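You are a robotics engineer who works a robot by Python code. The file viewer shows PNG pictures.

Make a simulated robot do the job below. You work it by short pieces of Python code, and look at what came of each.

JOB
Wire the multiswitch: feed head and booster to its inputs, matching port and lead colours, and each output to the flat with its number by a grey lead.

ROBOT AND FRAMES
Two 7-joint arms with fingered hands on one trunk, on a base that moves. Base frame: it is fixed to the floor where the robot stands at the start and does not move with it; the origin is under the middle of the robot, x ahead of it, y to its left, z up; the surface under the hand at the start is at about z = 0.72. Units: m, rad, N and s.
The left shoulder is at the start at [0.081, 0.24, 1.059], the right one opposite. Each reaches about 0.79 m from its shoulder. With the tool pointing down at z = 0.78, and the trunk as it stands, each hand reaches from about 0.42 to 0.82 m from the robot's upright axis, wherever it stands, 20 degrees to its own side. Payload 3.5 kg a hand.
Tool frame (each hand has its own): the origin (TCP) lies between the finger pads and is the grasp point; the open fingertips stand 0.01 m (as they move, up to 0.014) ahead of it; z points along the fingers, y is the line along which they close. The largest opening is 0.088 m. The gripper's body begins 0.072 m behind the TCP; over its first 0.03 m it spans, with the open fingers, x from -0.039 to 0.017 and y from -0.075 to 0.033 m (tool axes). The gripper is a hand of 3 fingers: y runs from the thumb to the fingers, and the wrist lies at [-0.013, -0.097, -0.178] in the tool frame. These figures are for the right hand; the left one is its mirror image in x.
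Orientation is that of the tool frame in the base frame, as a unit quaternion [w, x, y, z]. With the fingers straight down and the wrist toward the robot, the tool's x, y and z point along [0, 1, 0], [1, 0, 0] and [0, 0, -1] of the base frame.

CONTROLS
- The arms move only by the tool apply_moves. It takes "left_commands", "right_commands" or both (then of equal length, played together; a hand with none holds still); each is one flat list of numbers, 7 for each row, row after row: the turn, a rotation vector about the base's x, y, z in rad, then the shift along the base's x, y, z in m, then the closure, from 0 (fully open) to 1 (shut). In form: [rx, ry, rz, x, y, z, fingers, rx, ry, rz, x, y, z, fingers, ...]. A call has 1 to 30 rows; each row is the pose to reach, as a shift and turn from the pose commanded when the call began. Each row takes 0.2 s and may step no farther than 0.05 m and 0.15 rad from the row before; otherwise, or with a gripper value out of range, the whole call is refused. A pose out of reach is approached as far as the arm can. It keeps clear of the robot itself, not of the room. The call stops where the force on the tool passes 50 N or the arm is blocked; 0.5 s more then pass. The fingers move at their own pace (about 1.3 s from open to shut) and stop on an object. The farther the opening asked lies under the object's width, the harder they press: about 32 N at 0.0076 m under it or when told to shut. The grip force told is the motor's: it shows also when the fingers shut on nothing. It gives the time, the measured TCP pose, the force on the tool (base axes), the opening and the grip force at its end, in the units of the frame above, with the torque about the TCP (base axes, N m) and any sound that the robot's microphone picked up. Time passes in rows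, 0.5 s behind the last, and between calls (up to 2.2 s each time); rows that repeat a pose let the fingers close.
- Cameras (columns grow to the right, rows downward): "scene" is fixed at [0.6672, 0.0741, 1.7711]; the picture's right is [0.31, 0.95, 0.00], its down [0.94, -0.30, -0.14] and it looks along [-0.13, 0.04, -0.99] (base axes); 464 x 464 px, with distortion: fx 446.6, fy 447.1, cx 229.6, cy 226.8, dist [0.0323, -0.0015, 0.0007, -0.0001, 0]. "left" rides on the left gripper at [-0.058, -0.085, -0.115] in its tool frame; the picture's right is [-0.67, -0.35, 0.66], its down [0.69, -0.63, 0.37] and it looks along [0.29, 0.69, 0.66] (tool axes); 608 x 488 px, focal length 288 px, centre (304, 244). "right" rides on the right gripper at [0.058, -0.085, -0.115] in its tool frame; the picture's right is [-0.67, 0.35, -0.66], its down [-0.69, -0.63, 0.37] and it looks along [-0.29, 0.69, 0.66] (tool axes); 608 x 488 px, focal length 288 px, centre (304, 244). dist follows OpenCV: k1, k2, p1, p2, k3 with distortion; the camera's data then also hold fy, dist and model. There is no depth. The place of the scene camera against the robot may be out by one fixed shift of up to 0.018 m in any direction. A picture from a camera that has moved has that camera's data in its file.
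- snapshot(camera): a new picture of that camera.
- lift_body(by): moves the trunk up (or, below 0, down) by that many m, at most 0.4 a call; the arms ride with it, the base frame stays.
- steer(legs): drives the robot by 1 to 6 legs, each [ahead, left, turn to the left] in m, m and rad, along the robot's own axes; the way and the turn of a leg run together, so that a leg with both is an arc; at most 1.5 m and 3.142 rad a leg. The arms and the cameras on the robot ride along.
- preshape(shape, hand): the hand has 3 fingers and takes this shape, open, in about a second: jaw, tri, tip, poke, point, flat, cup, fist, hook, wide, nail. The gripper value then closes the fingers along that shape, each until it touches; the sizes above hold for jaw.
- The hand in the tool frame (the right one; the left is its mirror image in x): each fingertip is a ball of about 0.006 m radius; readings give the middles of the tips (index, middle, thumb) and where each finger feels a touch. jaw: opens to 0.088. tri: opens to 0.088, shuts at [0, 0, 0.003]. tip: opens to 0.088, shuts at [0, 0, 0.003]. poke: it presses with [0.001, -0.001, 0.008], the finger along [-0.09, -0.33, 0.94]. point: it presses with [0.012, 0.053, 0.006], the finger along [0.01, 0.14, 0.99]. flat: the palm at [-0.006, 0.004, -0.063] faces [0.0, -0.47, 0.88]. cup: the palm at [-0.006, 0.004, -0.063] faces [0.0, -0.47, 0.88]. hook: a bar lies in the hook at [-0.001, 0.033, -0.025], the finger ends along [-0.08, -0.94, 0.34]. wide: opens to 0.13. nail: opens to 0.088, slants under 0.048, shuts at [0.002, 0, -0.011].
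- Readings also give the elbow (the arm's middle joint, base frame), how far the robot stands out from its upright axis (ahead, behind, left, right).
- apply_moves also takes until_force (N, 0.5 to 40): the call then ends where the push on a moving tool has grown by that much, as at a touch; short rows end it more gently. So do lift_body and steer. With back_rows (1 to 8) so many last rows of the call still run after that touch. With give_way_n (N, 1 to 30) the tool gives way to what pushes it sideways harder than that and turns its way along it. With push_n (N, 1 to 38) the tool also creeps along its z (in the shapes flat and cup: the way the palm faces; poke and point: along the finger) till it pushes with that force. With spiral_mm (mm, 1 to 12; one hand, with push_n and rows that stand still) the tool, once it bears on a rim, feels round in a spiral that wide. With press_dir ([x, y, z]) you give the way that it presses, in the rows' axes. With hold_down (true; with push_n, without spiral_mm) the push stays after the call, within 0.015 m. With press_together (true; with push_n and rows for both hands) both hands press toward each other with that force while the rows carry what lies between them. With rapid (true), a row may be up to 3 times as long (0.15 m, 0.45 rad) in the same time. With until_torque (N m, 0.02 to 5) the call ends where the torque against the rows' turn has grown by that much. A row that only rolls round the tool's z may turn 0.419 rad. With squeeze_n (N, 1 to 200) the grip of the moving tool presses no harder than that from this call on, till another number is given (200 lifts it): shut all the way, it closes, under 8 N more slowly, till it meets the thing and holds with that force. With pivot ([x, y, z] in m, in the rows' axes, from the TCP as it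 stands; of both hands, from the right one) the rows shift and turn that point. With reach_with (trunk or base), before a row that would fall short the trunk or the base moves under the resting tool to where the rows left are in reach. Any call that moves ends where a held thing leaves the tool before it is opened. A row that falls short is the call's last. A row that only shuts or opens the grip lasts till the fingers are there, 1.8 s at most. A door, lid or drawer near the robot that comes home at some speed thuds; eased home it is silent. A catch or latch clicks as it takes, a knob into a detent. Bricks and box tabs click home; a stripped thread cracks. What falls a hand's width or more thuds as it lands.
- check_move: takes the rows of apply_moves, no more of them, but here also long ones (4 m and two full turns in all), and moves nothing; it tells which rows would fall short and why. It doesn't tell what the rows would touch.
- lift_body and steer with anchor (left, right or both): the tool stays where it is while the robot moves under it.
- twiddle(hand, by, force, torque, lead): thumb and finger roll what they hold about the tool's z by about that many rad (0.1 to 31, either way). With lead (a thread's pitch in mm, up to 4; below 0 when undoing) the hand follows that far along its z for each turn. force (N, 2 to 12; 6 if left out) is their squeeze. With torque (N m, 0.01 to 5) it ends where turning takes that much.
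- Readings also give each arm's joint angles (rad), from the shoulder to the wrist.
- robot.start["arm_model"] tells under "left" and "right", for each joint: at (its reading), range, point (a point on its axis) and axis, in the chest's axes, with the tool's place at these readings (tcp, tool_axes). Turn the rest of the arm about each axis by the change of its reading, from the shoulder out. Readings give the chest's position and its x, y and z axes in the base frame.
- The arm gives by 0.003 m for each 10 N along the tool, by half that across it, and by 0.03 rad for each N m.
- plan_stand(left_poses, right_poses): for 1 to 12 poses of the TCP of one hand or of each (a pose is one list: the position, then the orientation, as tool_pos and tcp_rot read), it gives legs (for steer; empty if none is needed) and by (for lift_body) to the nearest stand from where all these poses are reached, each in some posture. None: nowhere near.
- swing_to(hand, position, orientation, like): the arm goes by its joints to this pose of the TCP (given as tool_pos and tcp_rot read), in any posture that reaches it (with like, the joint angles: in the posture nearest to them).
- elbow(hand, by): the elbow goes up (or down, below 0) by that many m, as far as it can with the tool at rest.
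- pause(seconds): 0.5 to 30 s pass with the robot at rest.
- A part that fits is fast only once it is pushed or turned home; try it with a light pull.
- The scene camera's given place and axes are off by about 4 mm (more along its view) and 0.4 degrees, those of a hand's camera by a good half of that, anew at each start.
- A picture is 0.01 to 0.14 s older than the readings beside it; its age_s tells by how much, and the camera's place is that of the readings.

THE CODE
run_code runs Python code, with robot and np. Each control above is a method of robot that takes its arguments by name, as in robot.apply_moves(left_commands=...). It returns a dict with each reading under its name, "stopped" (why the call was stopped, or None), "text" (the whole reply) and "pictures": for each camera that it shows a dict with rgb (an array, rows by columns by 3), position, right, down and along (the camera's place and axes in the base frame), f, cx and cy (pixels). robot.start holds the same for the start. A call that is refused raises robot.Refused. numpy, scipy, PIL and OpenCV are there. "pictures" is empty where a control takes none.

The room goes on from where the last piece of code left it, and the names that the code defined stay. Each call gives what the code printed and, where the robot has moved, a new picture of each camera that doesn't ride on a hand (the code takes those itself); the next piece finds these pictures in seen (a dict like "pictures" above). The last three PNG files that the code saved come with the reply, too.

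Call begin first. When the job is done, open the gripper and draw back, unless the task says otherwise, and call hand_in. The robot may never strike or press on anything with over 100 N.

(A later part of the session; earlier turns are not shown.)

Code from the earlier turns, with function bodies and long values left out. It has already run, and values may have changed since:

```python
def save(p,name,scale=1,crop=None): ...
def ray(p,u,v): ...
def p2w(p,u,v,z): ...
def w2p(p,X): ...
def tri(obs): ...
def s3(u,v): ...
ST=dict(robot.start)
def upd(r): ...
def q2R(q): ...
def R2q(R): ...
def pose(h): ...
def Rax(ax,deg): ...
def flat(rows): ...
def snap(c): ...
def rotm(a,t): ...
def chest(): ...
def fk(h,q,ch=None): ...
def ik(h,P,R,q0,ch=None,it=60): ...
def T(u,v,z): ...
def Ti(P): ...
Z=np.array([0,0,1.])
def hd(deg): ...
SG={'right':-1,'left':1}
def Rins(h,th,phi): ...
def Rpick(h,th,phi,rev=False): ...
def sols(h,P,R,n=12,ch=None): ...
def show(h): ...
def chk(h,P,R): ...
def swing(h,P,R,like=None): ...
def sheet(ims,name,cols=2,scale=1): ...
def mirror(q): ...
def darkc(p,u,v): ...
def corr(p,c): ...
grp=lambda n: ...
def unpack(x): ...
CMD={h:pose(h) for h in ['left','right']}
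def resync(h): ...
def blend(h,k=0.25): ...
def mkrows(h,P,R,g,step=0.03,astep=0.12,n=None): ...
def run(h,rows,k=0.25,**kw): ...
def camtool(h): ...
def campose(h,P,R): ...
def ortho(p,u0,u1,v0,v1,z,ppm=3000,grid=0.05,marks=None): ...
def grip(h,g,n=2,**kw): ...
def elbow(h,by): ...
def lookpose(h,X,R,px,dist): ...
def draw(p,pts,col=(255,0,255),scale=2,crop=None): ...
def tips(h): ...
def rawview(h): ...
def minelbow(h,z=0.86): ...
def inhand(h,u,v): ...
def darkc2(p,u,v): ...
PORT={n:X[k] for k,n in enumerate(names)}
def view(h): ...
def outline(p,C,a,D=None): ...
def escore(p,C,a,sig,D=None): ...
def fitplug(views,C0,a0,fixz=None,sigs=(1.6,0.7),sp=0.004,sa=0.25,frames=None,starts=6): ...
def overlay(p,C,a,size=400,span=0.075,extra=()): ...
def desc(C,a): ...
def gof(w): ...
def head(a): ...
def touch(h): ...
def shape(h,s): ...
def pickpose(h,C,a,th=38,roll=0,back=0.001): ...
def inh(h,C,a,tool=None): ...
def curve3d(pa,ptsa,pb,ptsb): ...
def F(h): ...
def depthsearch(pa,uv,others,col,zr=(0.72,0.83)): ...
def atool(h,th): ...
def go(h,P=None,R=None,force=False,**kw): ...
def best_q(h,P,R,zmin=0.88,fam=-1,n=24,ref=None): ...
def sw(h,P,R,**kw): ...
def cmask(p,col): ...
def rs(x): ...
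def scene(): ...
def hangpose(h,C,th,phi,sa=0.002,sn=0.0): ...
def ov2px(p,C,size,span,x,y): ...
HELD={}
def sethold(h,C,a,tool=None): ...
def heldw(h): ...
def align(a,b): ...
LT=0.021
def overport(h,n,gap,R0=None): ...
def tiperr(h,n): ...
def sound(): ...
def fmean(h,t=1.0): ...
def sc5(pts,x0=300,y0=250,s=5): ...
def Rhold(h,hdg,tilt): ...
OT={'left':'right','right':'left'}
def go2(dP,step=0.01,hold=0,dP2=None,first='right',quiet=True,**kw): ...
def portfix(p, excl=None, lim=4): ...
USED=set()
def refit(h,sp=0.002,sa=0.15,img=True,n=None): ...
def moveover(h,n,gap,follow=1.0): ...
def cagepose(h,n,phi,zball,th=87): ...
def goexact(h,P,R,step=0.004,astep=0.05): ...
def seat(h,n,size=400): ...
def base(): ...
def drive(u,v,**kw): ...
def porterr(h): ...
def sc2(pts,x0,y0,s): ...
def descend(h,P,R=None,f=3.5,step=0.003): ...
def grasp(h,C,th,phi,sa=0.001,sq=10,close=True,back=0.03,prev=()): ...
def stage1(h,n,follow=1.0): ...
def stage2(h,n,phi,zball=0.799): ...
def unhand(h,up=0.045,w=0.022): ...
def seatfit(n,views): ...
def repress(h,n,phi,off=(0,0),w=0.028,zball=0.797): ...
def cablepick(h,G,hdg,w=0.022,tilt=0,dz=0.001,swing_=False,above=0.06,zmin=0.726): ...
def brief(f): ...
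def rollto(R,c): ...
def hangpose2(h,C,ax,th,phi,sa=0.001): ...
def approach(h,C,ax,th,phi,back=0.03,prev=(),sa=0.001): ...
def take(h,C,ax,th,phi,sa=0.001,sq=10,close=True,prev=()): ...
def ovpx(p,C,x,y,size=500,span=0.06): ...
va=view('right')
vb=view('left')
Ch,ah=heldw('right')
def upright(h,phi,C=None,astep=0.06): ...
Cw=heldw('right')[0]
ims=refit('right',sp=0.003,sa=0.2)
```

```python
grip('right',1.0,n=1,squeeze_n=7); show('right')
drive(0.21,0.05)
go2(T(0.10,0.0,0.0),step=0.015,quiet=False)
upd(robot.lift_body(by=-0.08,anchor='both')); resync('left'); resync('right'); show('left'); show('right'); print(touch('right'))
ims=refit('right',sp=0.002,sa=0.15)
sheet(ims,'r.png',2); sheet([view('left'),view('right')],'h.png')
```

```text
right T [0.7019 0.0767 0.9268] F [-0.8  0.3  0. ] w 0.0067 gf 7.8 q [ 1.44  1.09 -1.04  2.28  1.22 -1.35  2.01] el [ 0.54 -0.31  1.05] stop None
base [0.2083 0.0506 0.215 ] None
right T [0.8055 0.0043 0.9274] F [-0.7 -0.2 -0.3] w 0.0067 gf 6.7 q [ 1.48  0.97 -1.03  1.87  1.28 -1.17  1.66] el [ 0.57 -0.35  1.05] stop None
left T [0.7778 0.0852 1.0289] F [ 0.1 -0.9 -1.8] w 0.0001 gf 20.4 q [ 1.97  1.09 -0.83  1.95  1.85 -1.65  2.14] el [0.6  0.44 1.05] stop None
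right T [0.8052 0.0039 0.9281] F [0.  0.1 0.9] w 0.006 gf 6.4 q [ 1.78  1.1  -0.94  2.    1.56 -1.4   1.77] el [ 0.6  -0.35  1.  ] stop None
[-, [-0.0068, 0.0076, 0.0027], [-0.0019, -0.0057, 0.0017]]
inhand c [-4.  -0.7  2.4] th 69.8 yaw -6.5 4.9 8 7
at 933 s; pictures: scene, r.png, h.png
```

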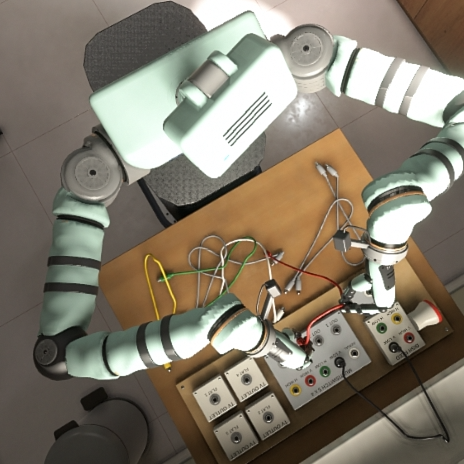

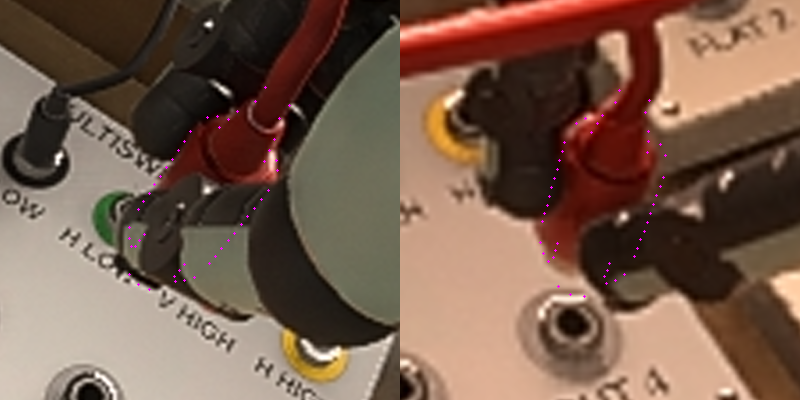

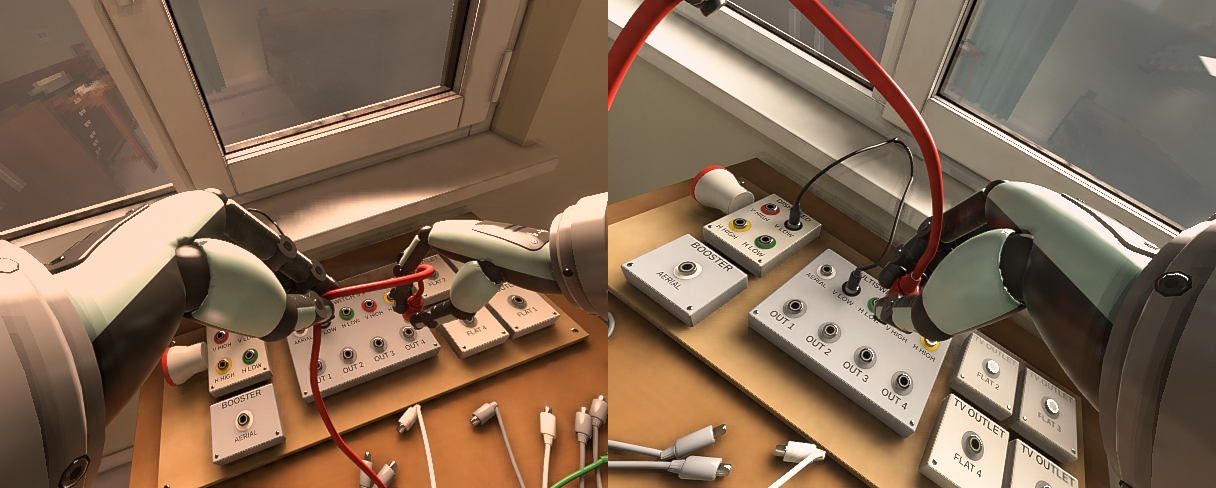

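```python
print(ST['right_fingertips'])
grip('right',gof(0.012),n=3); print(ST['right_fingertips'],touch('right'),ST['right_gripper_width'],ST['stopped'])
v0=view('right')
grip('right',1.0,n=4,squeeze_n=9); print(ST['right_fingertips'],touch('right'),ST['right_gripper_width'],ST['stopped'])
ims=refit('right',sp=0.003,sa=0.2)
sheet([overlay(v0,heldw('right')[0],None,400,0.06)]+ims,'r.png',3)
```

```text
[[0.0066, 0.0055, 0.0024], [-0.0075, 0.0099, 0.0029], [-0.0018, -0.01, 0.0027]]
[[0.007, 0.0073, 0.0022], [-0.0072, 0.0129, 0.0025], [-0.0008, -0.0131, 0.0014]] None 0.0141 None
[[0.0067, 0.001, 0.0033], [-0.0065, 0.0039, 0.0031], [0.0002, -0.0054, 0.0021]] [-, [-0.008, 0.0003, 0.0021], -] 0.0001 None
inhand c [-5.8 -0.   1. ] th 72.5 yaw -16.8 4.4 7 8
at 936 s; pictures: scene, r.png
```

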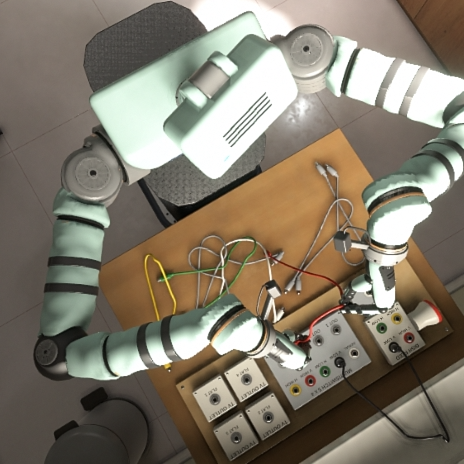

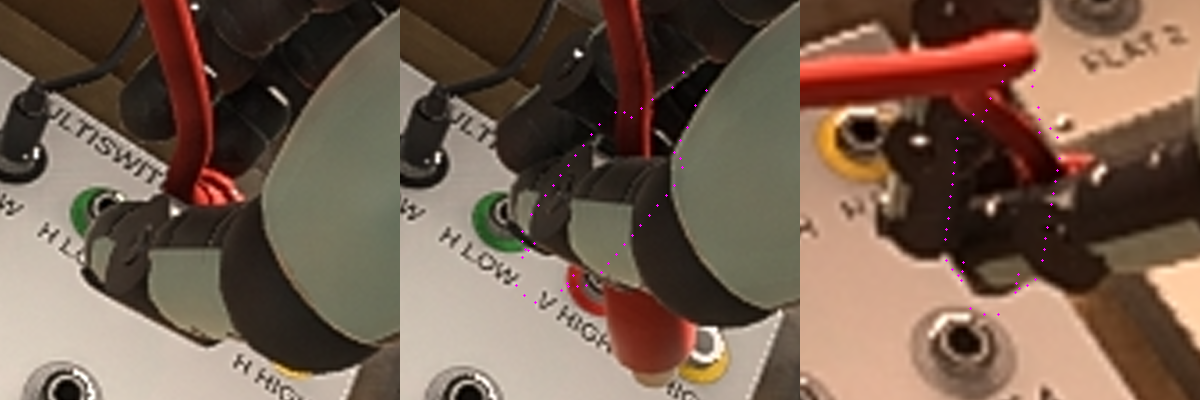

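```python
grip('right',gof(0.04),n=4)
go('right',CMD['right'][0]+T(0,-0.03,0.01),step=0.008,quiet=True)
go('right',T(0.80,-0.06,0.905),Rins('right',65,100),step=0.012,hold=3)
upd(robot.pause(seconds=1.5))
vr=portfix(view('right')); vl=portfix(view('left'))
sheet([vl,vr],'h.png')
```

```text
right T [ 0.7998 -0.0609  0.9039] F [0.  0.2 0.1] w 0.0381 gf 0.0 q [ 1.66  1.27 -0.88  1.98  1.76 -1.3   1.5 ] el [ 0.57 -0.4   0.99] stop None
at 946 s; pictures: scene, h.png
```

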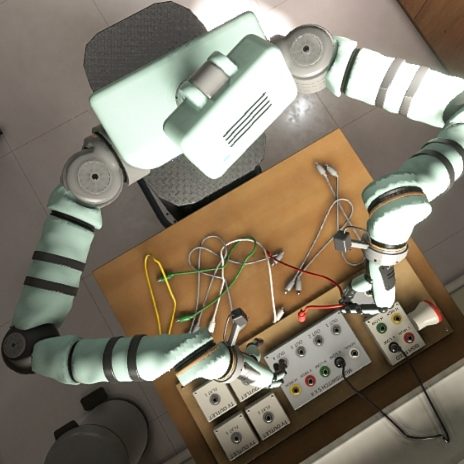

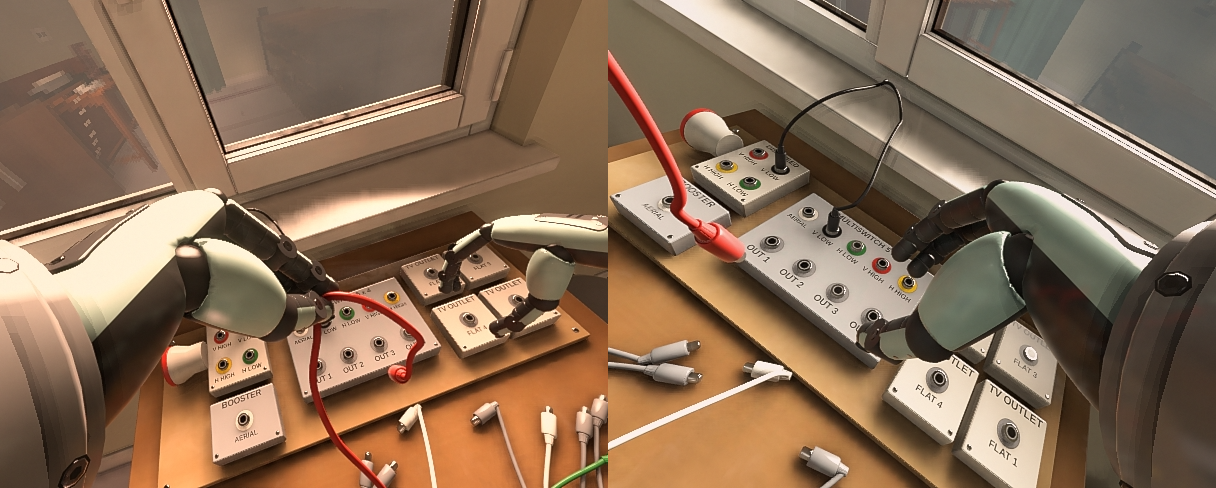

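```python
C,res=tri([(vl,400,373),(vr,113,243)]); print(Ti(C),res)
C,a,sc=fitplug([vl,vr],C,T(0.4,-0.3,-0.85),starts=8,sp=0.003,sa=0.25); print(desc(C,a),sc)
sheet([overlay(v,C,a,500,0.07) for v in (vr,vl)],'r.png',2)
cv=curve3d(vr,[(69,208),(71,185),(55,155),(35,115),(12,70)],vl,[(407,378),(408,360),(415,340),(400,320),(375,305),(350,297),(330,295)])
```

```text
[0.7705 0.0295 0.8915] [[0.2, 0.6], [0.8, -0.6]]
C [0.7701 0.0298 0.8918] head -6.8 pitch -66.4 5.649683581666928
[0.7585 0.0332 0.922 ] [[-0.0, 0.0], [0.0, 0.0]]
[0.7617 0.0321 0.9339] [[0.2, -0.1], [0.1, 0.1]]
[0.7608 0.0337 0.9475] [[0.1, -0.0], [0.0, 0.1]]
[0.7596 0.0344 0.963 ] [[-0.3, 0.1], [-0.0, -0.1]]
[0.7585 0.0348 0.977 ] [[0.0, -0.0], [0.0, 0.0]]
at 946 s; pictures: r.png
```

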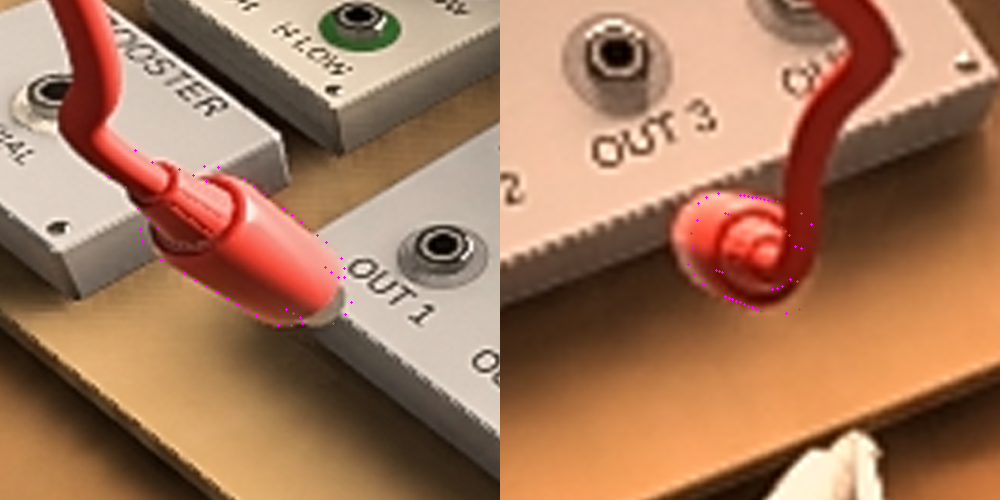

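```python
for th,phi in ((72,100),(66,100),(72,75),(66,80),(70,65)):
    P,R,d=hangpose2('right',C,a,th,phi); print(th,phi,[np.round(R.T@(X-P)*1000).tolist() for X in cv],chk('right',P,R)[:40])
C,a,va=approach('right',C,a,68,75,prev=[vr]); show('right')
```

```text
72 100 [[11.0, 2.0, -26.0], [11.0, 10.0, -36.0], [16.0, 14.0, -48.0], [19.0, 19.0, -62.0], [22.0, 24.0, -75.0]] every row is in reach
66 100 [[14.0, 2.0, -25.0], [15.0, 10.0, -35.0], [21.0, 14.0, -46.0], [26.0, 19.0, -60.0], [30.0, 24.0, -73.0]] every row is in reach
72 75 [[12.0, 1.0, -26.0], [15.0, 9.0, -35.0], [21.0, 13.0, -46.0], [27.0, 18.0, -60.0], [32.0, 23.0, -72.0]] every row is in reach
66 80 [[15.0, 2.0, -24.0], [18.0, 9.0, -33.0], [25.0, 14.0, -44.0], [32.0, 19.0, -57.0], [38.0, 23.0, -69.0]] every row is in reach
70 65 [[13.0, 1.0, -25.0], [18.0, 9.0, -34.0], [25.0, 12.0, -45.0], [32.0, 17.0, -58.0], [38.0, 21.0, -70.0]] every row is in reach
C [0.7703 0.0326 0.8918] head -7.1 pitch -64.5 5.3
right T [ 0.7601 -0.0019  0.8933] F [ 1.1 -0.3 -0.4] w 0.0337 gf 0.0 q [ 1.78  0.99 -1.14  2.39  1.23 -2.08  2.73] el [ 0.62 -0.33  0.99] stop None
at 948 s; pictures: scene, r.png
```

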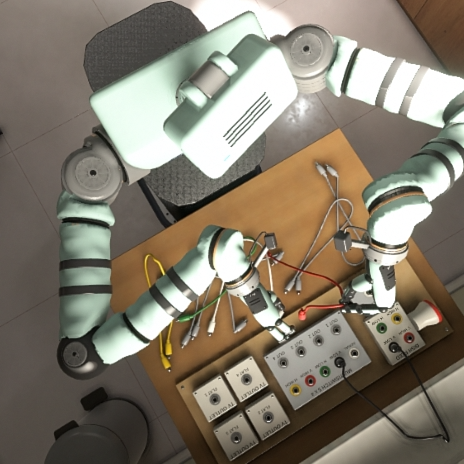

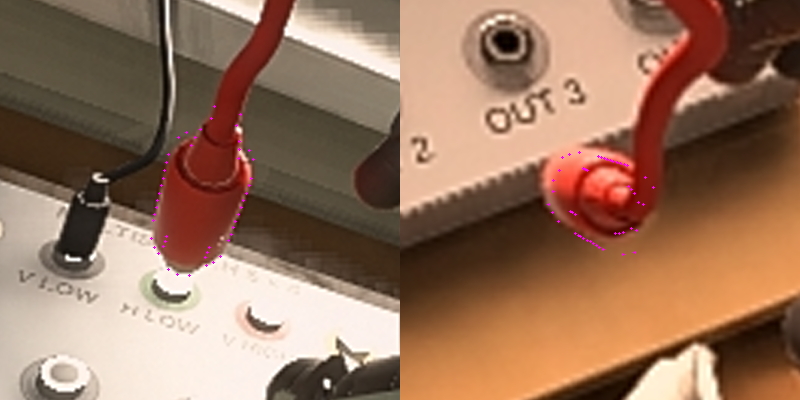

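```python
C=take('right',C,a,68,75,prev=[]); show('right'); print(ST['right_fingertips'])
```

```text
C [0.7726 0.0322 0.8911] head -5.6 pitch -68.7 5.3 inhand c [-0.1  1.5  5.7] th 68.1 yaw -4.2
w 0.007 gf 7.3 [[0.0061, 0.0041, 0.0025], [-0.0053, 0.0057, 0.0044], [-0.0001, -0.0074, 0.002]] None
right T [0.7693 0.0312 0.8945] F [ 0.   0.  -0.2] w 0.007 gf 7.3 q [ 1.81  0.87 -1.17  2.3   1.21 -2.14  2.76] el [ 0.64 -0.29  0.98] stop None
[[0.0076, 0.0071, 0.0032], [-0.0082, 0.0085, 0.003], [-0.0001, -0.0105, 0.0019]]
at 954 s; pictures: scene, r.png
```

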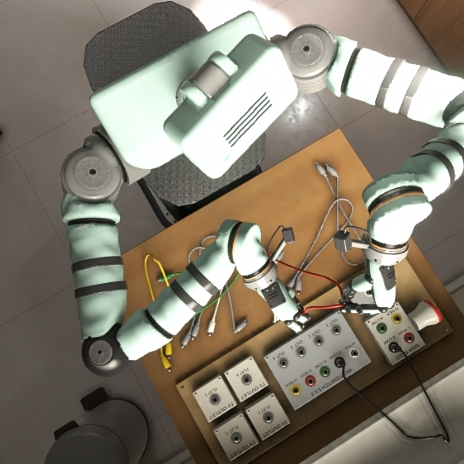

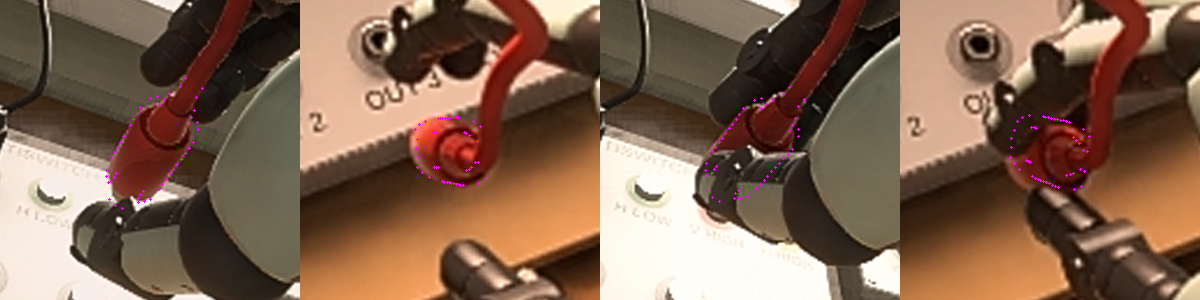

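```python
upright('right',88,C=T(0.80,0.005,0.912)); print(ST['right_fingertips'],touch('right'))
ims=refit('right',sp=0.002,sa=0.15)
upright('right',88)
Cw=heldw('right')[0]; d=PORT['vh']+(0.021+0.05)*Z-Cw
go2(T(Ti(d)[0],Ti(d)[1],0),step=0.015); go2(d[2]*Z,step=0.015,hold=2,quiet=False)
print(ST['right_fingertips'],touch('right'))
ims+=refit('right',sp=0.002,sa=0.15)
sheet(ims,'r.png',4,0.75); sheet([view('left'),view('right')],'h.png'); show('left')
```

```text
[[0.0083, 0.0055, 0.0022], [-0.0072, 0.0097, 0.0031], [-0.0001, -0.0105, 0.0019]] [[0.0045, 0.0034, 0.0016], [-0.0049, 0.0056, 0.0036], [-0.0004, -0.0065, 0.0028]]
inhand c [-0.3  2.   5. ] th 77.8 yaw 0.6 5.4 10 1
right T [ 0.9166 -0.0106  0.8387] F [ 0.5  0.6 -0.6] w 0.0062 gf 10.1 q [ 1.77  0.8  -1.01  1.47  1.48 -1.54  1.61] el [ 0.64 -0.28  0.96] stop None
[[0.0059, 0.0056, 0.0029], [-0.0073, 0.0079, 0.0031], [0.0004, -0.0106, 0.0025]] [[0.0043, 0.0035, 0.0031], [-0.0048, 0.0059, 0.0029], [-0.0009, -0.0068, 0.0016]]
inhand c [-1.2  0.3  4.9] th 80.4 yaw -3.2 5.0 8 10
left T [0.896  0.0717 0.9523] F [ 1.3 -0.1  0.3] w 0.0001 gf 20.1 q [ 1.82  0.88 -0.86  1.57  1.58 -1.44  1.79] el [0.64 0.39 0.98] stop None
at 968 s; pictures: scene, r.png, h.png
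```

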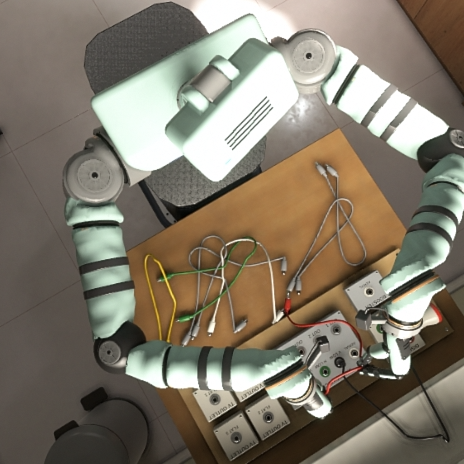

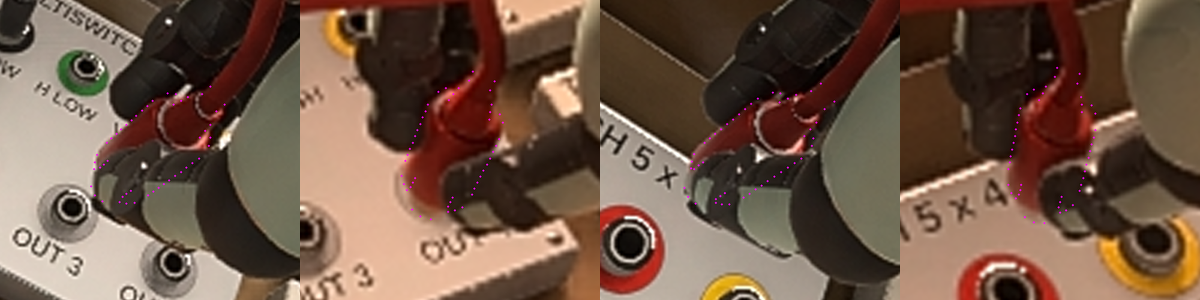

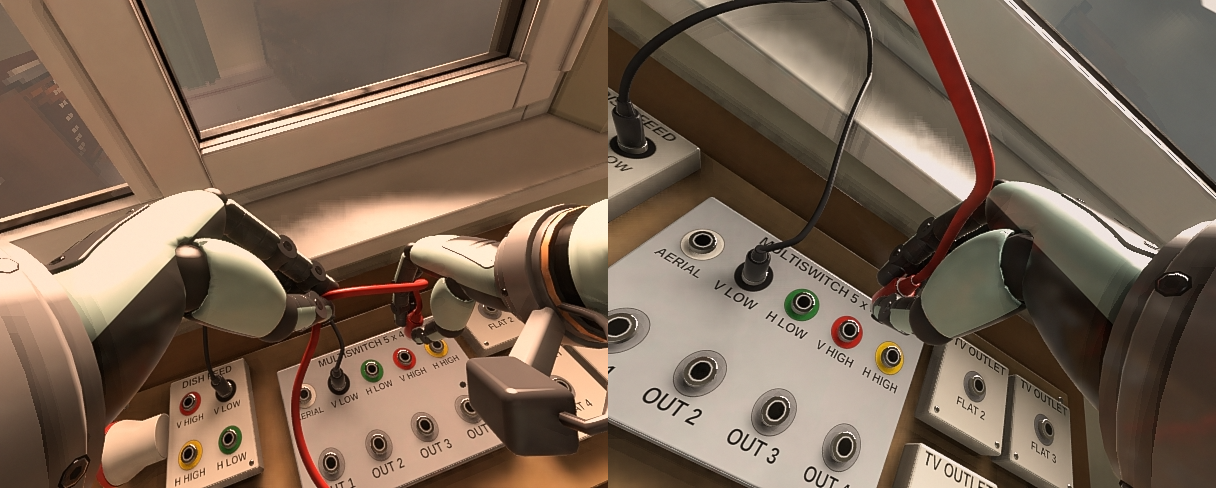

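```python
go('left',CMD['left'][0]+T(-0.004,0.022,-0.012),step=0.006,quiet=True)
refit('right',sp=0.0015,sa=0.12)
e,ang=stage1('right','vh'); show('right'); print(touch('right'))
sheet([view('left'),view('right')],'h.png')
```

```text
inhand c [-1.4  0.2  4.6] th 83.8 yaw -4.8 4.8 8 12
tip (array([-0.1,  0.3,  6.4]), 0.3)
inhand c [-1.   0.4  4.3] th 84.1 yaw -6.6 5.1 5 8
hover [-0.6  0.7  6.8] 2.1
right T [ 0.9176 -0.0098  0.7867] F [ 0.7 -0.9  2.6] w 0.0067 gf 9.9 q [ 1.7   0.76 -1.09  1.51  1.25 -1.51  1.66] el [ 0.64 -0.28  0.93] stop stopped in row 12 (right hand): the force on the tool changed by as much as was asked; the commanded pose now lies on the row's line, as far along as the tool got
down [-0.9  0.   0.1] []
inhand c [-0.4  0.7  4.3] th 84.6 yaw -5.7 5.3 6 7
in [-0.3  0.8  0.2] 1.2
right T [ 0.9176 -0.0098  0.7867] F [ 0.7 -0.9  2.6] w 0.0067 gf 9.9 q [ 1.7   0.76 -1.09  1.51  1.25 -1.51  1.66] el [ 0.64 -0.28  0.93] stop stopped in row 12 (right hand): the force on the tool changed by as much as was asked; the commanded pose now lies on the row's line, as far along as the tool got
[[0.0038, 0.0046, 0.0031], [-0.005, 0.0063, 0.0039], [0.0001, -0.0069, 0.0023]]
at 986 s; pictures: scene, r.png, h.png
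```

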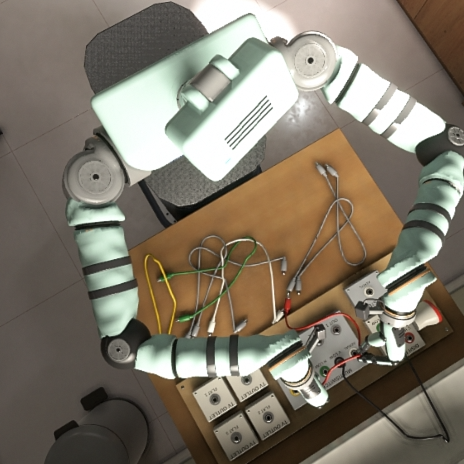

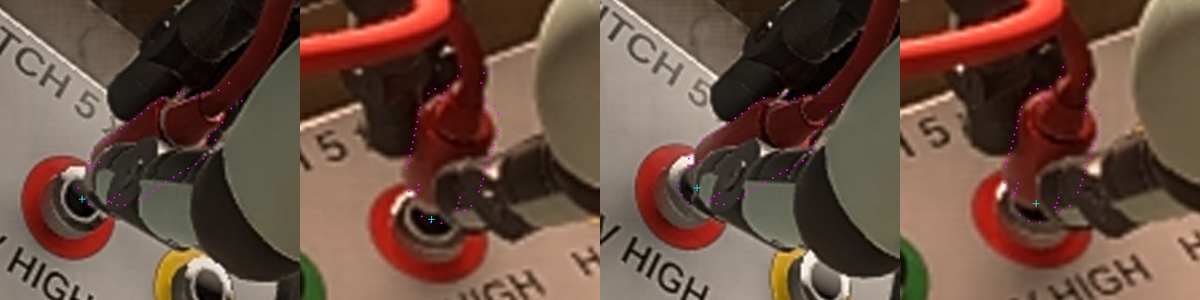

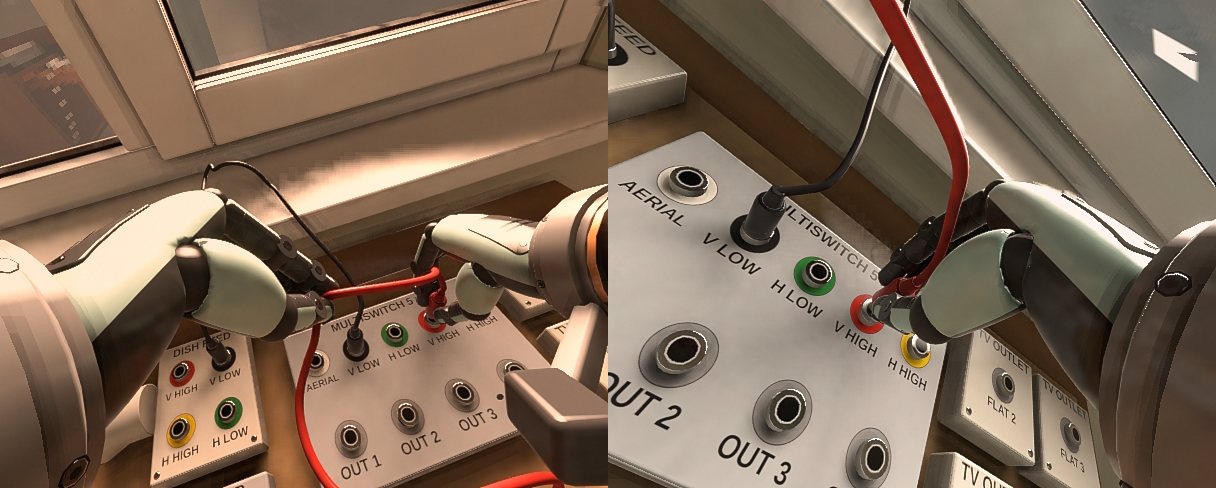

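```python
va=portfix(view('right')); vb=portfix(view('left'))
X=PORT['vh']+0.004*Z
Ch,ah=heldw('right')
def ring(n,r=0.004): return [PORT[n]+r*hd(k) for k in range(0,360,45)]
sheet([overlay(va,X,None,600,0.035),overlay(vb,X,None,600,0.035),overlay(va,X,None,600,0.035,ring('vh')+[Ch+LT*ah]),overlay(vb,X,None,600,0.035,ring('vh')+[Ch+LT*ah])],'r.png',2,0.8)
```

```text
at 986 s; pictures: r.png
```

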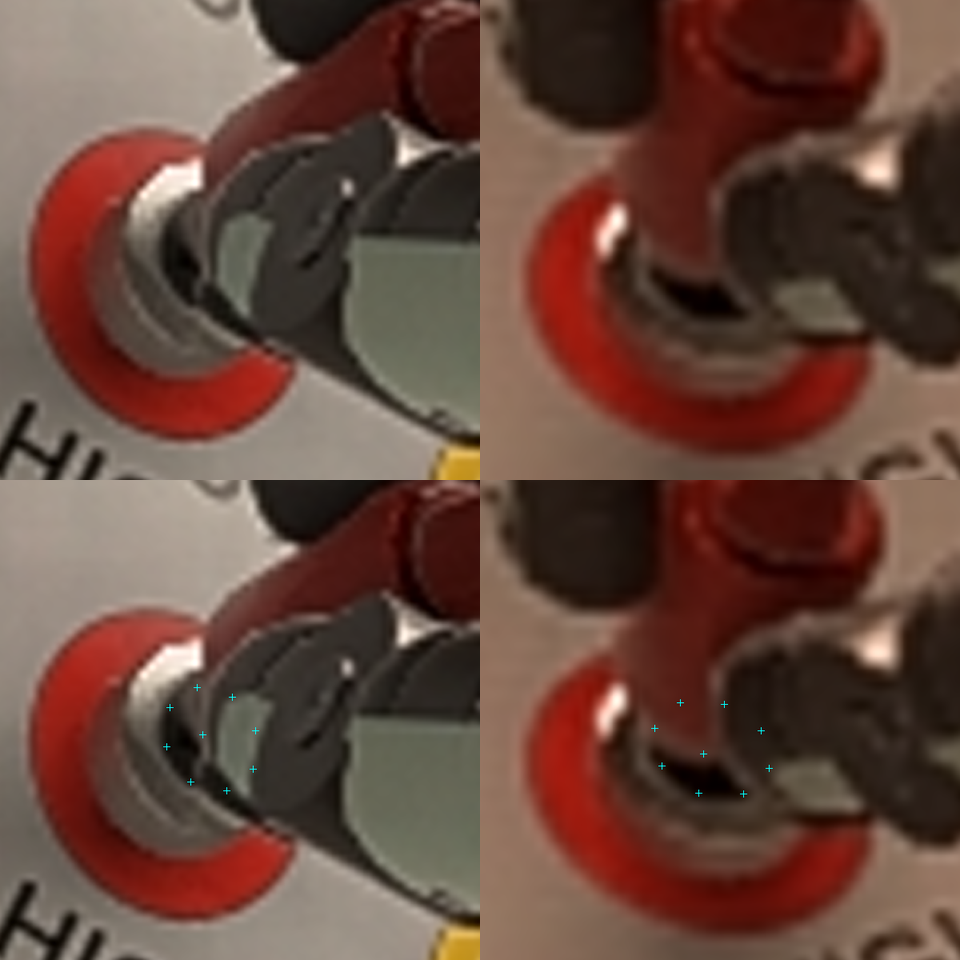

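```python
print(fmean('right'))
for v in (va,vb):
    c=w2p(v,PORT['vh'])
    print([np.round(w2p(v,PORT['vh']+d)-c,2) for d in (T(.001,0,0),T(0,.001,0),T(0,0,.001))])
```

```text
[-0.4  0.7  2.3]
[array([ 0.65, -1.34]), array([-1.33, -0.98]), array([ 0.9 , -0.58])]
[array([-0.63, -0.91]), array([-1.  ,  0.35]), array([ 0.18, -0.56])]
at 987 s; pictures: scene
```

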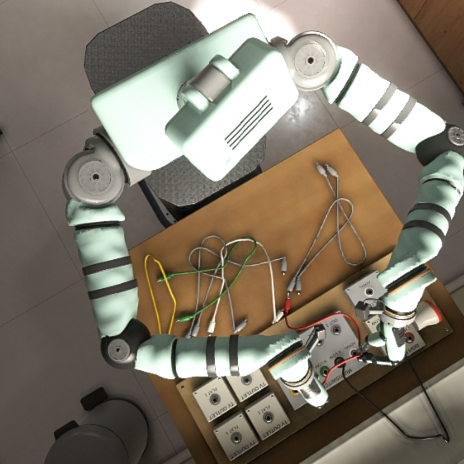

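```python
def settip(h,n,du,dv,w=0.75):
    C,a=heldw(h); tip=C+LT*a; new=PORT[n]+T(du/1000,dv/1000,0); new[2]=tip[2]; d=new-tip
    C2=C+(1-w)*d; a2=(new-C2); a2/=np.linalg.norm(a2); sethold(h,C2,a2); print(inh(h,C2,a2))
def tipviews(h,n,size=450,span=0.035):
    X=PORT[n]+0.004*Z
    return [overlay(portfix(view(k)),X,None,size,span,ring(n)) for k in (h,OT[h])]
def down(h,n,f=5.5):
    for it in range(3):
        gap=tiperr(h,n)[0][2]/1000
        r=go2(-(gap+0.008)*Z,step=0.001,until_force=f,first=h,dP2=np.zeros(3)); e,ang=tiperr(h,n); print('down',e,sound())
        if e[2]<1.5: break
    return e
settip('right','vh',2.2,-1.2)
go('right',CMD['right'][0]+0.003*Z,step=0.002,quiet=True)
moveover('right','vh',0.002,follow=0)
ims=tipviews('right','vh')
e=down('right','vh')
sheet(ims+tipviews('right','vh'),'r.png',2)
```

```text
inhand c [-0.9  1.4  4.3] th 80.7 yaw -0.1
tip (array([1. , 0.3, 1. ]), 0.2)
right T [ 0.9182 -0.0105  0.784 ] F [0.5 0.6 3.4] w 0.007 gf 10.2 q [ 1.69  0.76 -1.06  1.46  1.34 -1.48  1.6 ] el [ 0.64 -0.27  0.93] stop stopped in row 8 (right hand): the force on the tool changed by as much as was asked; the commanded pose now lies on the row's line, as far along as the tool got
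down [ 1.2 -0.4 -2.6] []
at 994 s; pictures: scene, r.png
```

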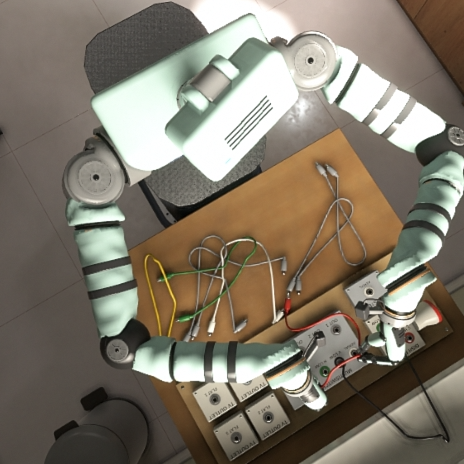

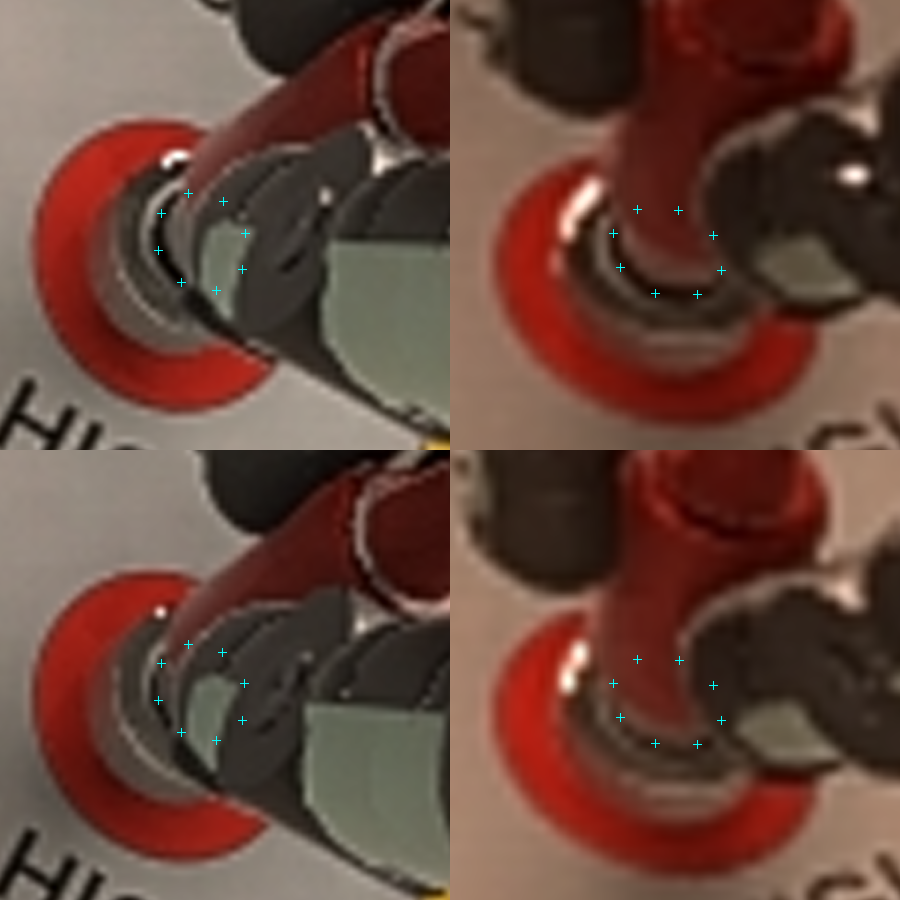

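```python
go('right',CMD['right'][0]+T(-0.0008,0.0003,0),quiet=True,k=0)
r=go2(-0.005*Z,step=0.001,until_force=4,first='right',dP2=np.zeros(3)); print(tiperr('right','vh'),sound())
ims=tipviews('right','vh',300)
ok=stage2('right','vh',95); print(ok)
ims+=seat('right','vh',300)
sheet(ims,'r.png',4)
```

```text
right T [ 0.9179 -0.0103  0.7841] F [1.1 0.8 0.2] w 0.0067 gf 9.5 q [ 1.69  0.76 -1.06  1.46  1.34 -1.49  1.61] el [ 0.64 -0.28  0.93] stop stopped in row 5 (right hand): the force on the tool changed by as much as was asked; the commanded pose now lies on the row's line, as far along as the tool got
(array([ 0.8, -0.1, -2.5]), 0.2) []
cage 0.0044 [[0.0045, 0.0048, 0.0032], -, [0.0013, -0.0005, 0.0031]]
push 9.2 [-0.8  0.4  8.3] ['heard: snap'] None
True
at 1005 s; pictures: scene, r.png
```

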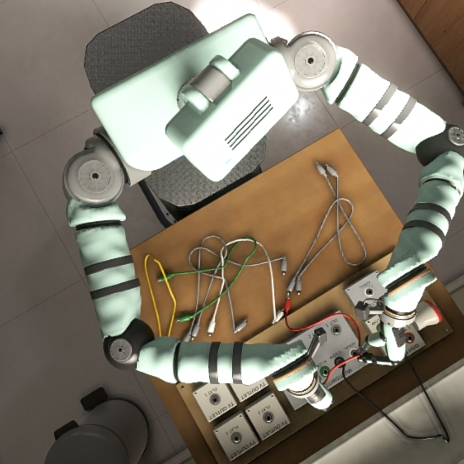

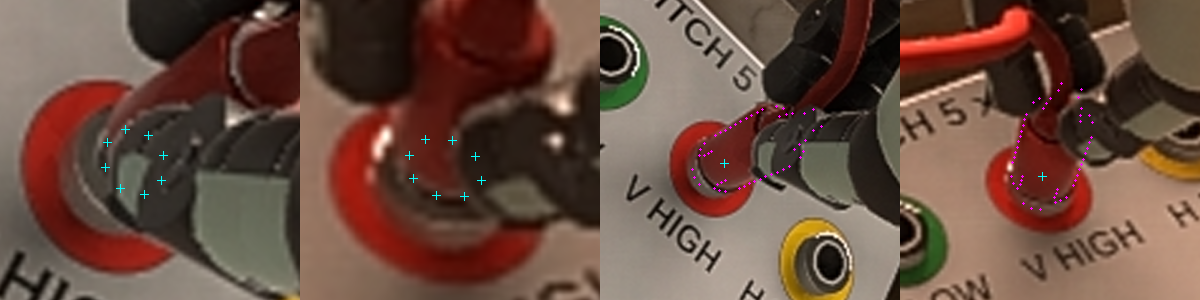

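```python
USED.add('vh')
def unhand2(h,phi,up=0.04,back=0.035,w=0.024):
    grip(h,gof(w),n=3)
    go(h,CMD[h][0]+0.008*Z-0.012*hd(phi),step=0.005,quiet=True)
    go(h,CMD[h][0]+(up-0.008)*Z-(back-0.012)*hd(phi),step=0.01,quiet=True)
unhand2('right',95)
va=portfix(view('right')); vb=portfix(view('left'))
ims=seatfit('vh',[va,vb])
sheet(ims,'r.png',2)
go('right',T(0.80,-0.10,0.88),Rins('right',72,110),hold=2)
vr=view('right'); vl=view('left'); s=scene()
sheet([vl,vr],'h.png'); save(s,'s.png',3,(220,240,440,440))
```

```text
vh centre over socket [-0.5  0.9 11.5] tilt 3.8 6.0
right T [ 0.7996 -0.1017  0.881 ] F [ 0.6  0.4 -0.2] w 0.0247 gf 0.1 q [ 1.51  1.3  -0.74  1.94  1.86 -1.36  1.17] el [ 0.56 -0.41  0.97] stop None
at 1010 s; pictures: scene, r.png, h.png, s.png
```

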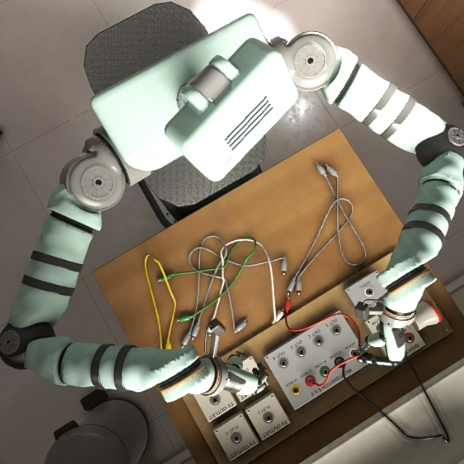

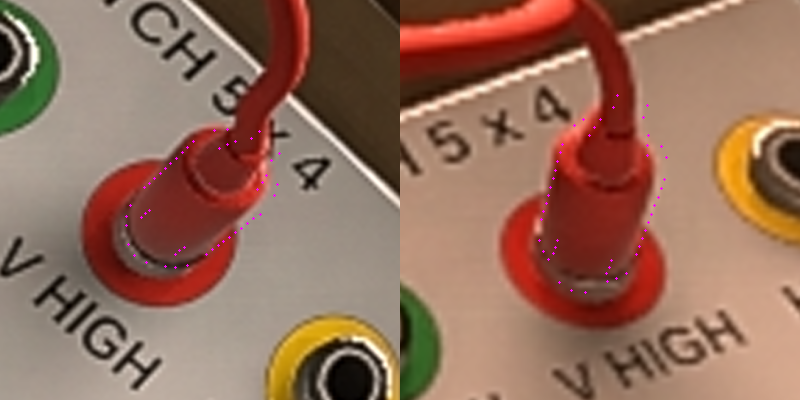

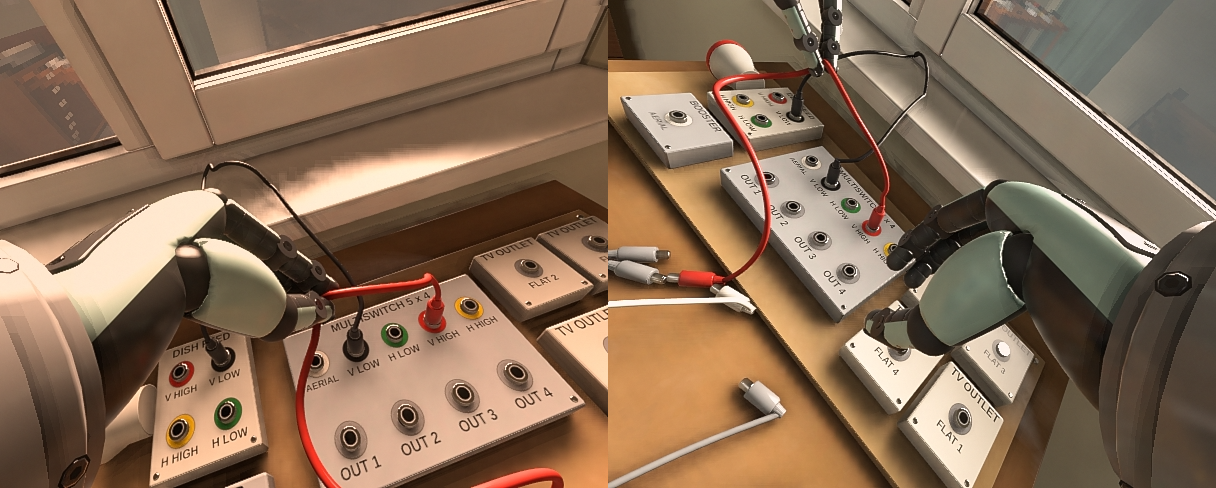

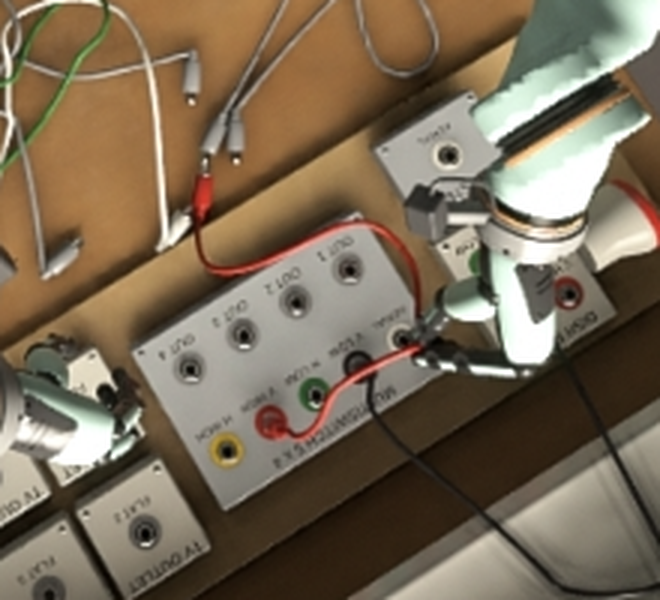

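```python
go('left',CMD['left'][0]+T(0.0,-0.012,-0.002),step=0.006,quiet=True)
import linecache
ks=sorted([k for k in linecache.cache if k.startswith('code')],key=lambda k:int(k[4:])); print(ks[-60:])
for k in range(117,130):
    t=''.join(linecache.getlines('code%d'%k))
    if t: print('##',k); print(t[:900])
```

```text
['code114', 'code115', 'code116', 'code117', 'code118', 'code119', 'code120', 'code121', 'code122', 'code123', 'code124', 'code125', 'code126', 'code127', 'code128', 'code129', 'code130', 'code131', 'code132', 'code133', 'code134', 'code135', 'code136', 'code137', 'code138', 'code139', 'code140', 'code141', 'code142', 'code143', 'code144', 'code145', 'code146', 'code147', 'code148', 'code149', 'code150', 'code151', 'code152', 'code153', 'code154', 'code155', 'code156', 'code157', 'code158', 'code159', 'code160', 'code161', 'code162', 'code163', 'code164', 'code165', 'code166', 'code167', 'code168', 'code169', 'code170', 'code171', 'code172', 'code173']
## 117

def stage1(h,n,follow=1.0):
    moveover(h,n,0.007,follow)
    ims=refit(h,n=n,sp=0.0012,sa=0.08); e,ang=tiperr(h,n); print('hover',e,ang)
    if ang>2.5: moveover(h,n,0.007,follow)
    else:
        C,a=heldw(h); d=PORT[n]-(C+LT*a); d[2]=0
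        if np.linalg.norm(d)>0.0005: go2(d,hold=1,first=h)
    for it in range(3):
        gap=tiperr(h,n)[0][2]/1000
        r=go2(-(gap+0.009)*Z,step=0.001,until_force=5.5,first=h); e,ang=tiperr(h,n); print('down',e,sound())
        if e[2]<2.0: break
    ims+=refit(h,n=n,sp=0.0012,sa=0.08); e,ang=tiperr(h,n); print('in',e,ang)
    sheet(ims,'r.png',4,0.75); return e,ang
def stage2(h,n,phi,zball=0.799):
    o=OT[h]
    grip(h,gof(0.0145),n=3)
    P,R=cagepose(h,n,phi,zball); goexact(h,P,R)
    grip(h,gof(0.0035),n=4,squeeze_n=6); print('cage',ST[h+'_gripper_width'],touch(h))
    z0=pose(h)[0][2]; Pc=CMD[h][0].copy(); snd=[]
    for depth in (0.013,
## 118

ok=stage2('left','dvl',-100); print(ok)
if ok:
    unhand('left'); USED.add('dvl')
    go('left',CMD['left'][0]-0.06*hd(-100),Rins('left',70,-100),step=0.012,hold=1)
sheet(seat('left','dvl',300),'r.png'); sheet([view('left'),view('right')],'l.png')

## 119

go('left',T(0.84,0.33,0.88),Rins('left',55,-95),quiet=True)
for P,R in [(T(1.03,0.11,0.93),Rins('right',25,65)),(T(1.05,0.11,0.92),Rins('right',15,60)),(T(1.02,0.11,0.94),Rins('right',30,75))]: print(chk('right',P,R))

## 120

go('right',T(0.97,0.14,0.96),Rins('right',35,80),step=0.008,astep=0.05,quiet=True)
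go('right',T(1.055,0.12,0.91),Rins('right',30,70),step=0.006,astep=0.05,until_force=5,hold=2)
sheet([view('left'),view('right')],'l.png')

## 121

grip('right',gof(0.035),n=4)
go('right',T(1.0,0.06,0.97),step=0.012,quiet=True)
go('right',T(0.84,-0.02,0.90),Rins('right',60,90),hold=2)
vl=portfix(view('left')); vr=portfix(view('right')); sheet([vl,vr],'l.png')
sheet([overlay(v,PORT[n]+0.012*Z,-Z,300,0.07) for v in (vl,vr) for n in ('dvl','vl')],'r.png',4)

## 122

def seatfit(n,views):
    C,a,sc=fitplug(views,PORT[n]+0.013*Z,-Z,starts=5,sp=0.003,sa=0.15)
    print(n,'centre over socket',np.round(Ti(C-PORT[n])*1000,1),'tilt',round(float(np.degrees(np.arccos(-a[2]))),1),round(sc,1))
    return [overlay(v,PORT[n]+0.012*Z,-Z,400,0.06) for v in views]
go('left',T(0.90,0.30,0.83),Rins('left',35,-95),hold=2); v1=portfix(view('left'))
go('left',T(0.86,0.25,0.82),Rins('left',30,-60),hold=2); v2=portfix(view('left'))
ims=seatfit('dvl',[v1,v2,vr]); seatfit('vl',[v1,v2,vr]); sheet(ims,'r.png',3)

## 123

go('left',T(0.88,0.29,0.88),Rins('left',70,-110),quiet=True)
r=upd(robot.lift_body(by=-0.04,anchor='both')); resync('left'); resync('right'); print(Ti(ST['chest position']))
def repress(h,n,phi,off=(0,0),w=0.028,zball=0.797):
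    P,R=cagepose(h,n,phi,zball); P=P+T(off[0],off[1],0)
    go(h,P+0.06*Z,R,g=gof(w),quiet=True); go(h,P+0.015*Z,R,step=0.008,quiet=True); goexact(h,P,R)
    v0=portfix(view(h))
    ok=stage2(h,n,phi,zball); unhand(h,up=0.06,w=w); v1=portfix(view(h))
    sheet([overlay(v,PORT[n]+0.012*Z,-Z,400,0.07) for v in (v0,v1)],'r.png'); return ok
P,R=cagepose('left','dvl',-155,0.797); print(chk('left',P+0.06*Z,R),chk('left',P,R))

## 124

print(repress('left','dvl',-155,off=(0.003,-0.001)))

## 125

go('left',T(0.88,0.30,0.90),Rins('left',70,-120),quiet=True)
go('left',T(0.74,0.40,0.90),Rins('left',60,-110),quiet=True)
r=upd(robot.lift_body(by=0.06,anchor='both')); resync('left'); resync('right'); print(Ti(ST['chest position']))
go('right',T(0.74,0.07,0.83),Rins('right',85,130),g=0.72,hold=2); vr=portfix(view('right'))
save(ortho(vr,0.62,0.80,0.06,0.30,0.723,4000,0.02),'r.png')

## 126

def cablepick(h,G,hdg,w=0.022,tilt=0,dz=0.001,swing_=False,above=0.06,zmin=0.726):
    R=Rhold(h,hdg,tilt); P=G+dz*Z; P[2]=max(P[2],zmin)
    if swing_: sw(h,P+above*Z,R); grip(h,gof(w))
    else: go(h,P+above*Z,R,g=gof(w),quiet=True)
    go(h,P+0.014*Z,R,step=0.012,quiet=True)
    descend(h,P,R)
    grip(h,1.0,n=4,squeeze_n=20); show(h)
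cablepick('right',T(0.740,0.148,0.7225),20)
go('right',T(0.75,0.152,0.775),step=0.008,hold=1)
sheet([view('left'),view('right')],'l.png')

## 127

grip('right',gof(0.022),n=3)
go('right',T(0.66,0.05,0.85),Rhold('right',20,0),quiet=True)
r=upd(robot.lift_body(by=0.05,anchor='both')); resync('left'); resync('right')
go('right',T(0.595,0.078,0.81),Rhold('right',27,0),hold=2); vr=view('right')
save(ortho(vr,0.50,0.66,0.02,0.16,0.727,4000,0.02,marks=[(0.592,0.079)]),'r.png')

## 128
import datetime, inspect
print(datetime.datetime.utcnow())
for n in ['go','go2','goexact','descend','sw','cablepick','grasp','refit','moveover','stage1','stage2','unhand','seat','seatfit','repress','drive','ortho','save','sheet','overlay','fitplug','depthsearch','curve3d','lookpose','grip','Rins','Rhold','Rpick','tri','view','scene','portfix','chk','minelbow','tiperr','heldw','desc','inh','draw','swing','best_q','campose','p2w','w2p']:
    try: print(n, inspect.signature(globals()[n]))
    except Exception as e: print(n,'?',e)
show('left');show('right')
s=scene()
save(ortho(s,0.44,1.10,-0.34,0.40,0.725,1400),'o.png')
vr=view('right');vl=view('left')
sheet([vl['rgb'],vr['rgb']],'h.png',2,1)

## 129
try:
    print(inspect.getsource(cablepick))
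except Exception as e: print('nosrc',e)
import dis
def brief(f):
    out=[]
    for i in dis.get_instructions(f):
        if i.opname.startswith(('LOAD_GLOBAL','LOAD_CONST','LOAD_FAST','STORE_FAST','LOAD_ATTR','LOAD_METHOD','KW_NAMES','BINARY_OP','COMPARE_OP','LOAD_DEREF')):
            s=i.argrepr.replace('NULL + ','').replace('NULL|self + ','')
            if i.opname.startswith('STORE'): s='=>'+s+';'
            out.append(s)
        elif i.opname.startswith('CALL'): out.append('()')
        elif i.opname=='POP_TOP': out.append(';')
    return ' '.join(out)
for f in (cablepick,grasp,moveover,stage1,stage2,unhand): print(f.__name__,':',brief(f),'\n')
at 1011 s; pictures: scene
```

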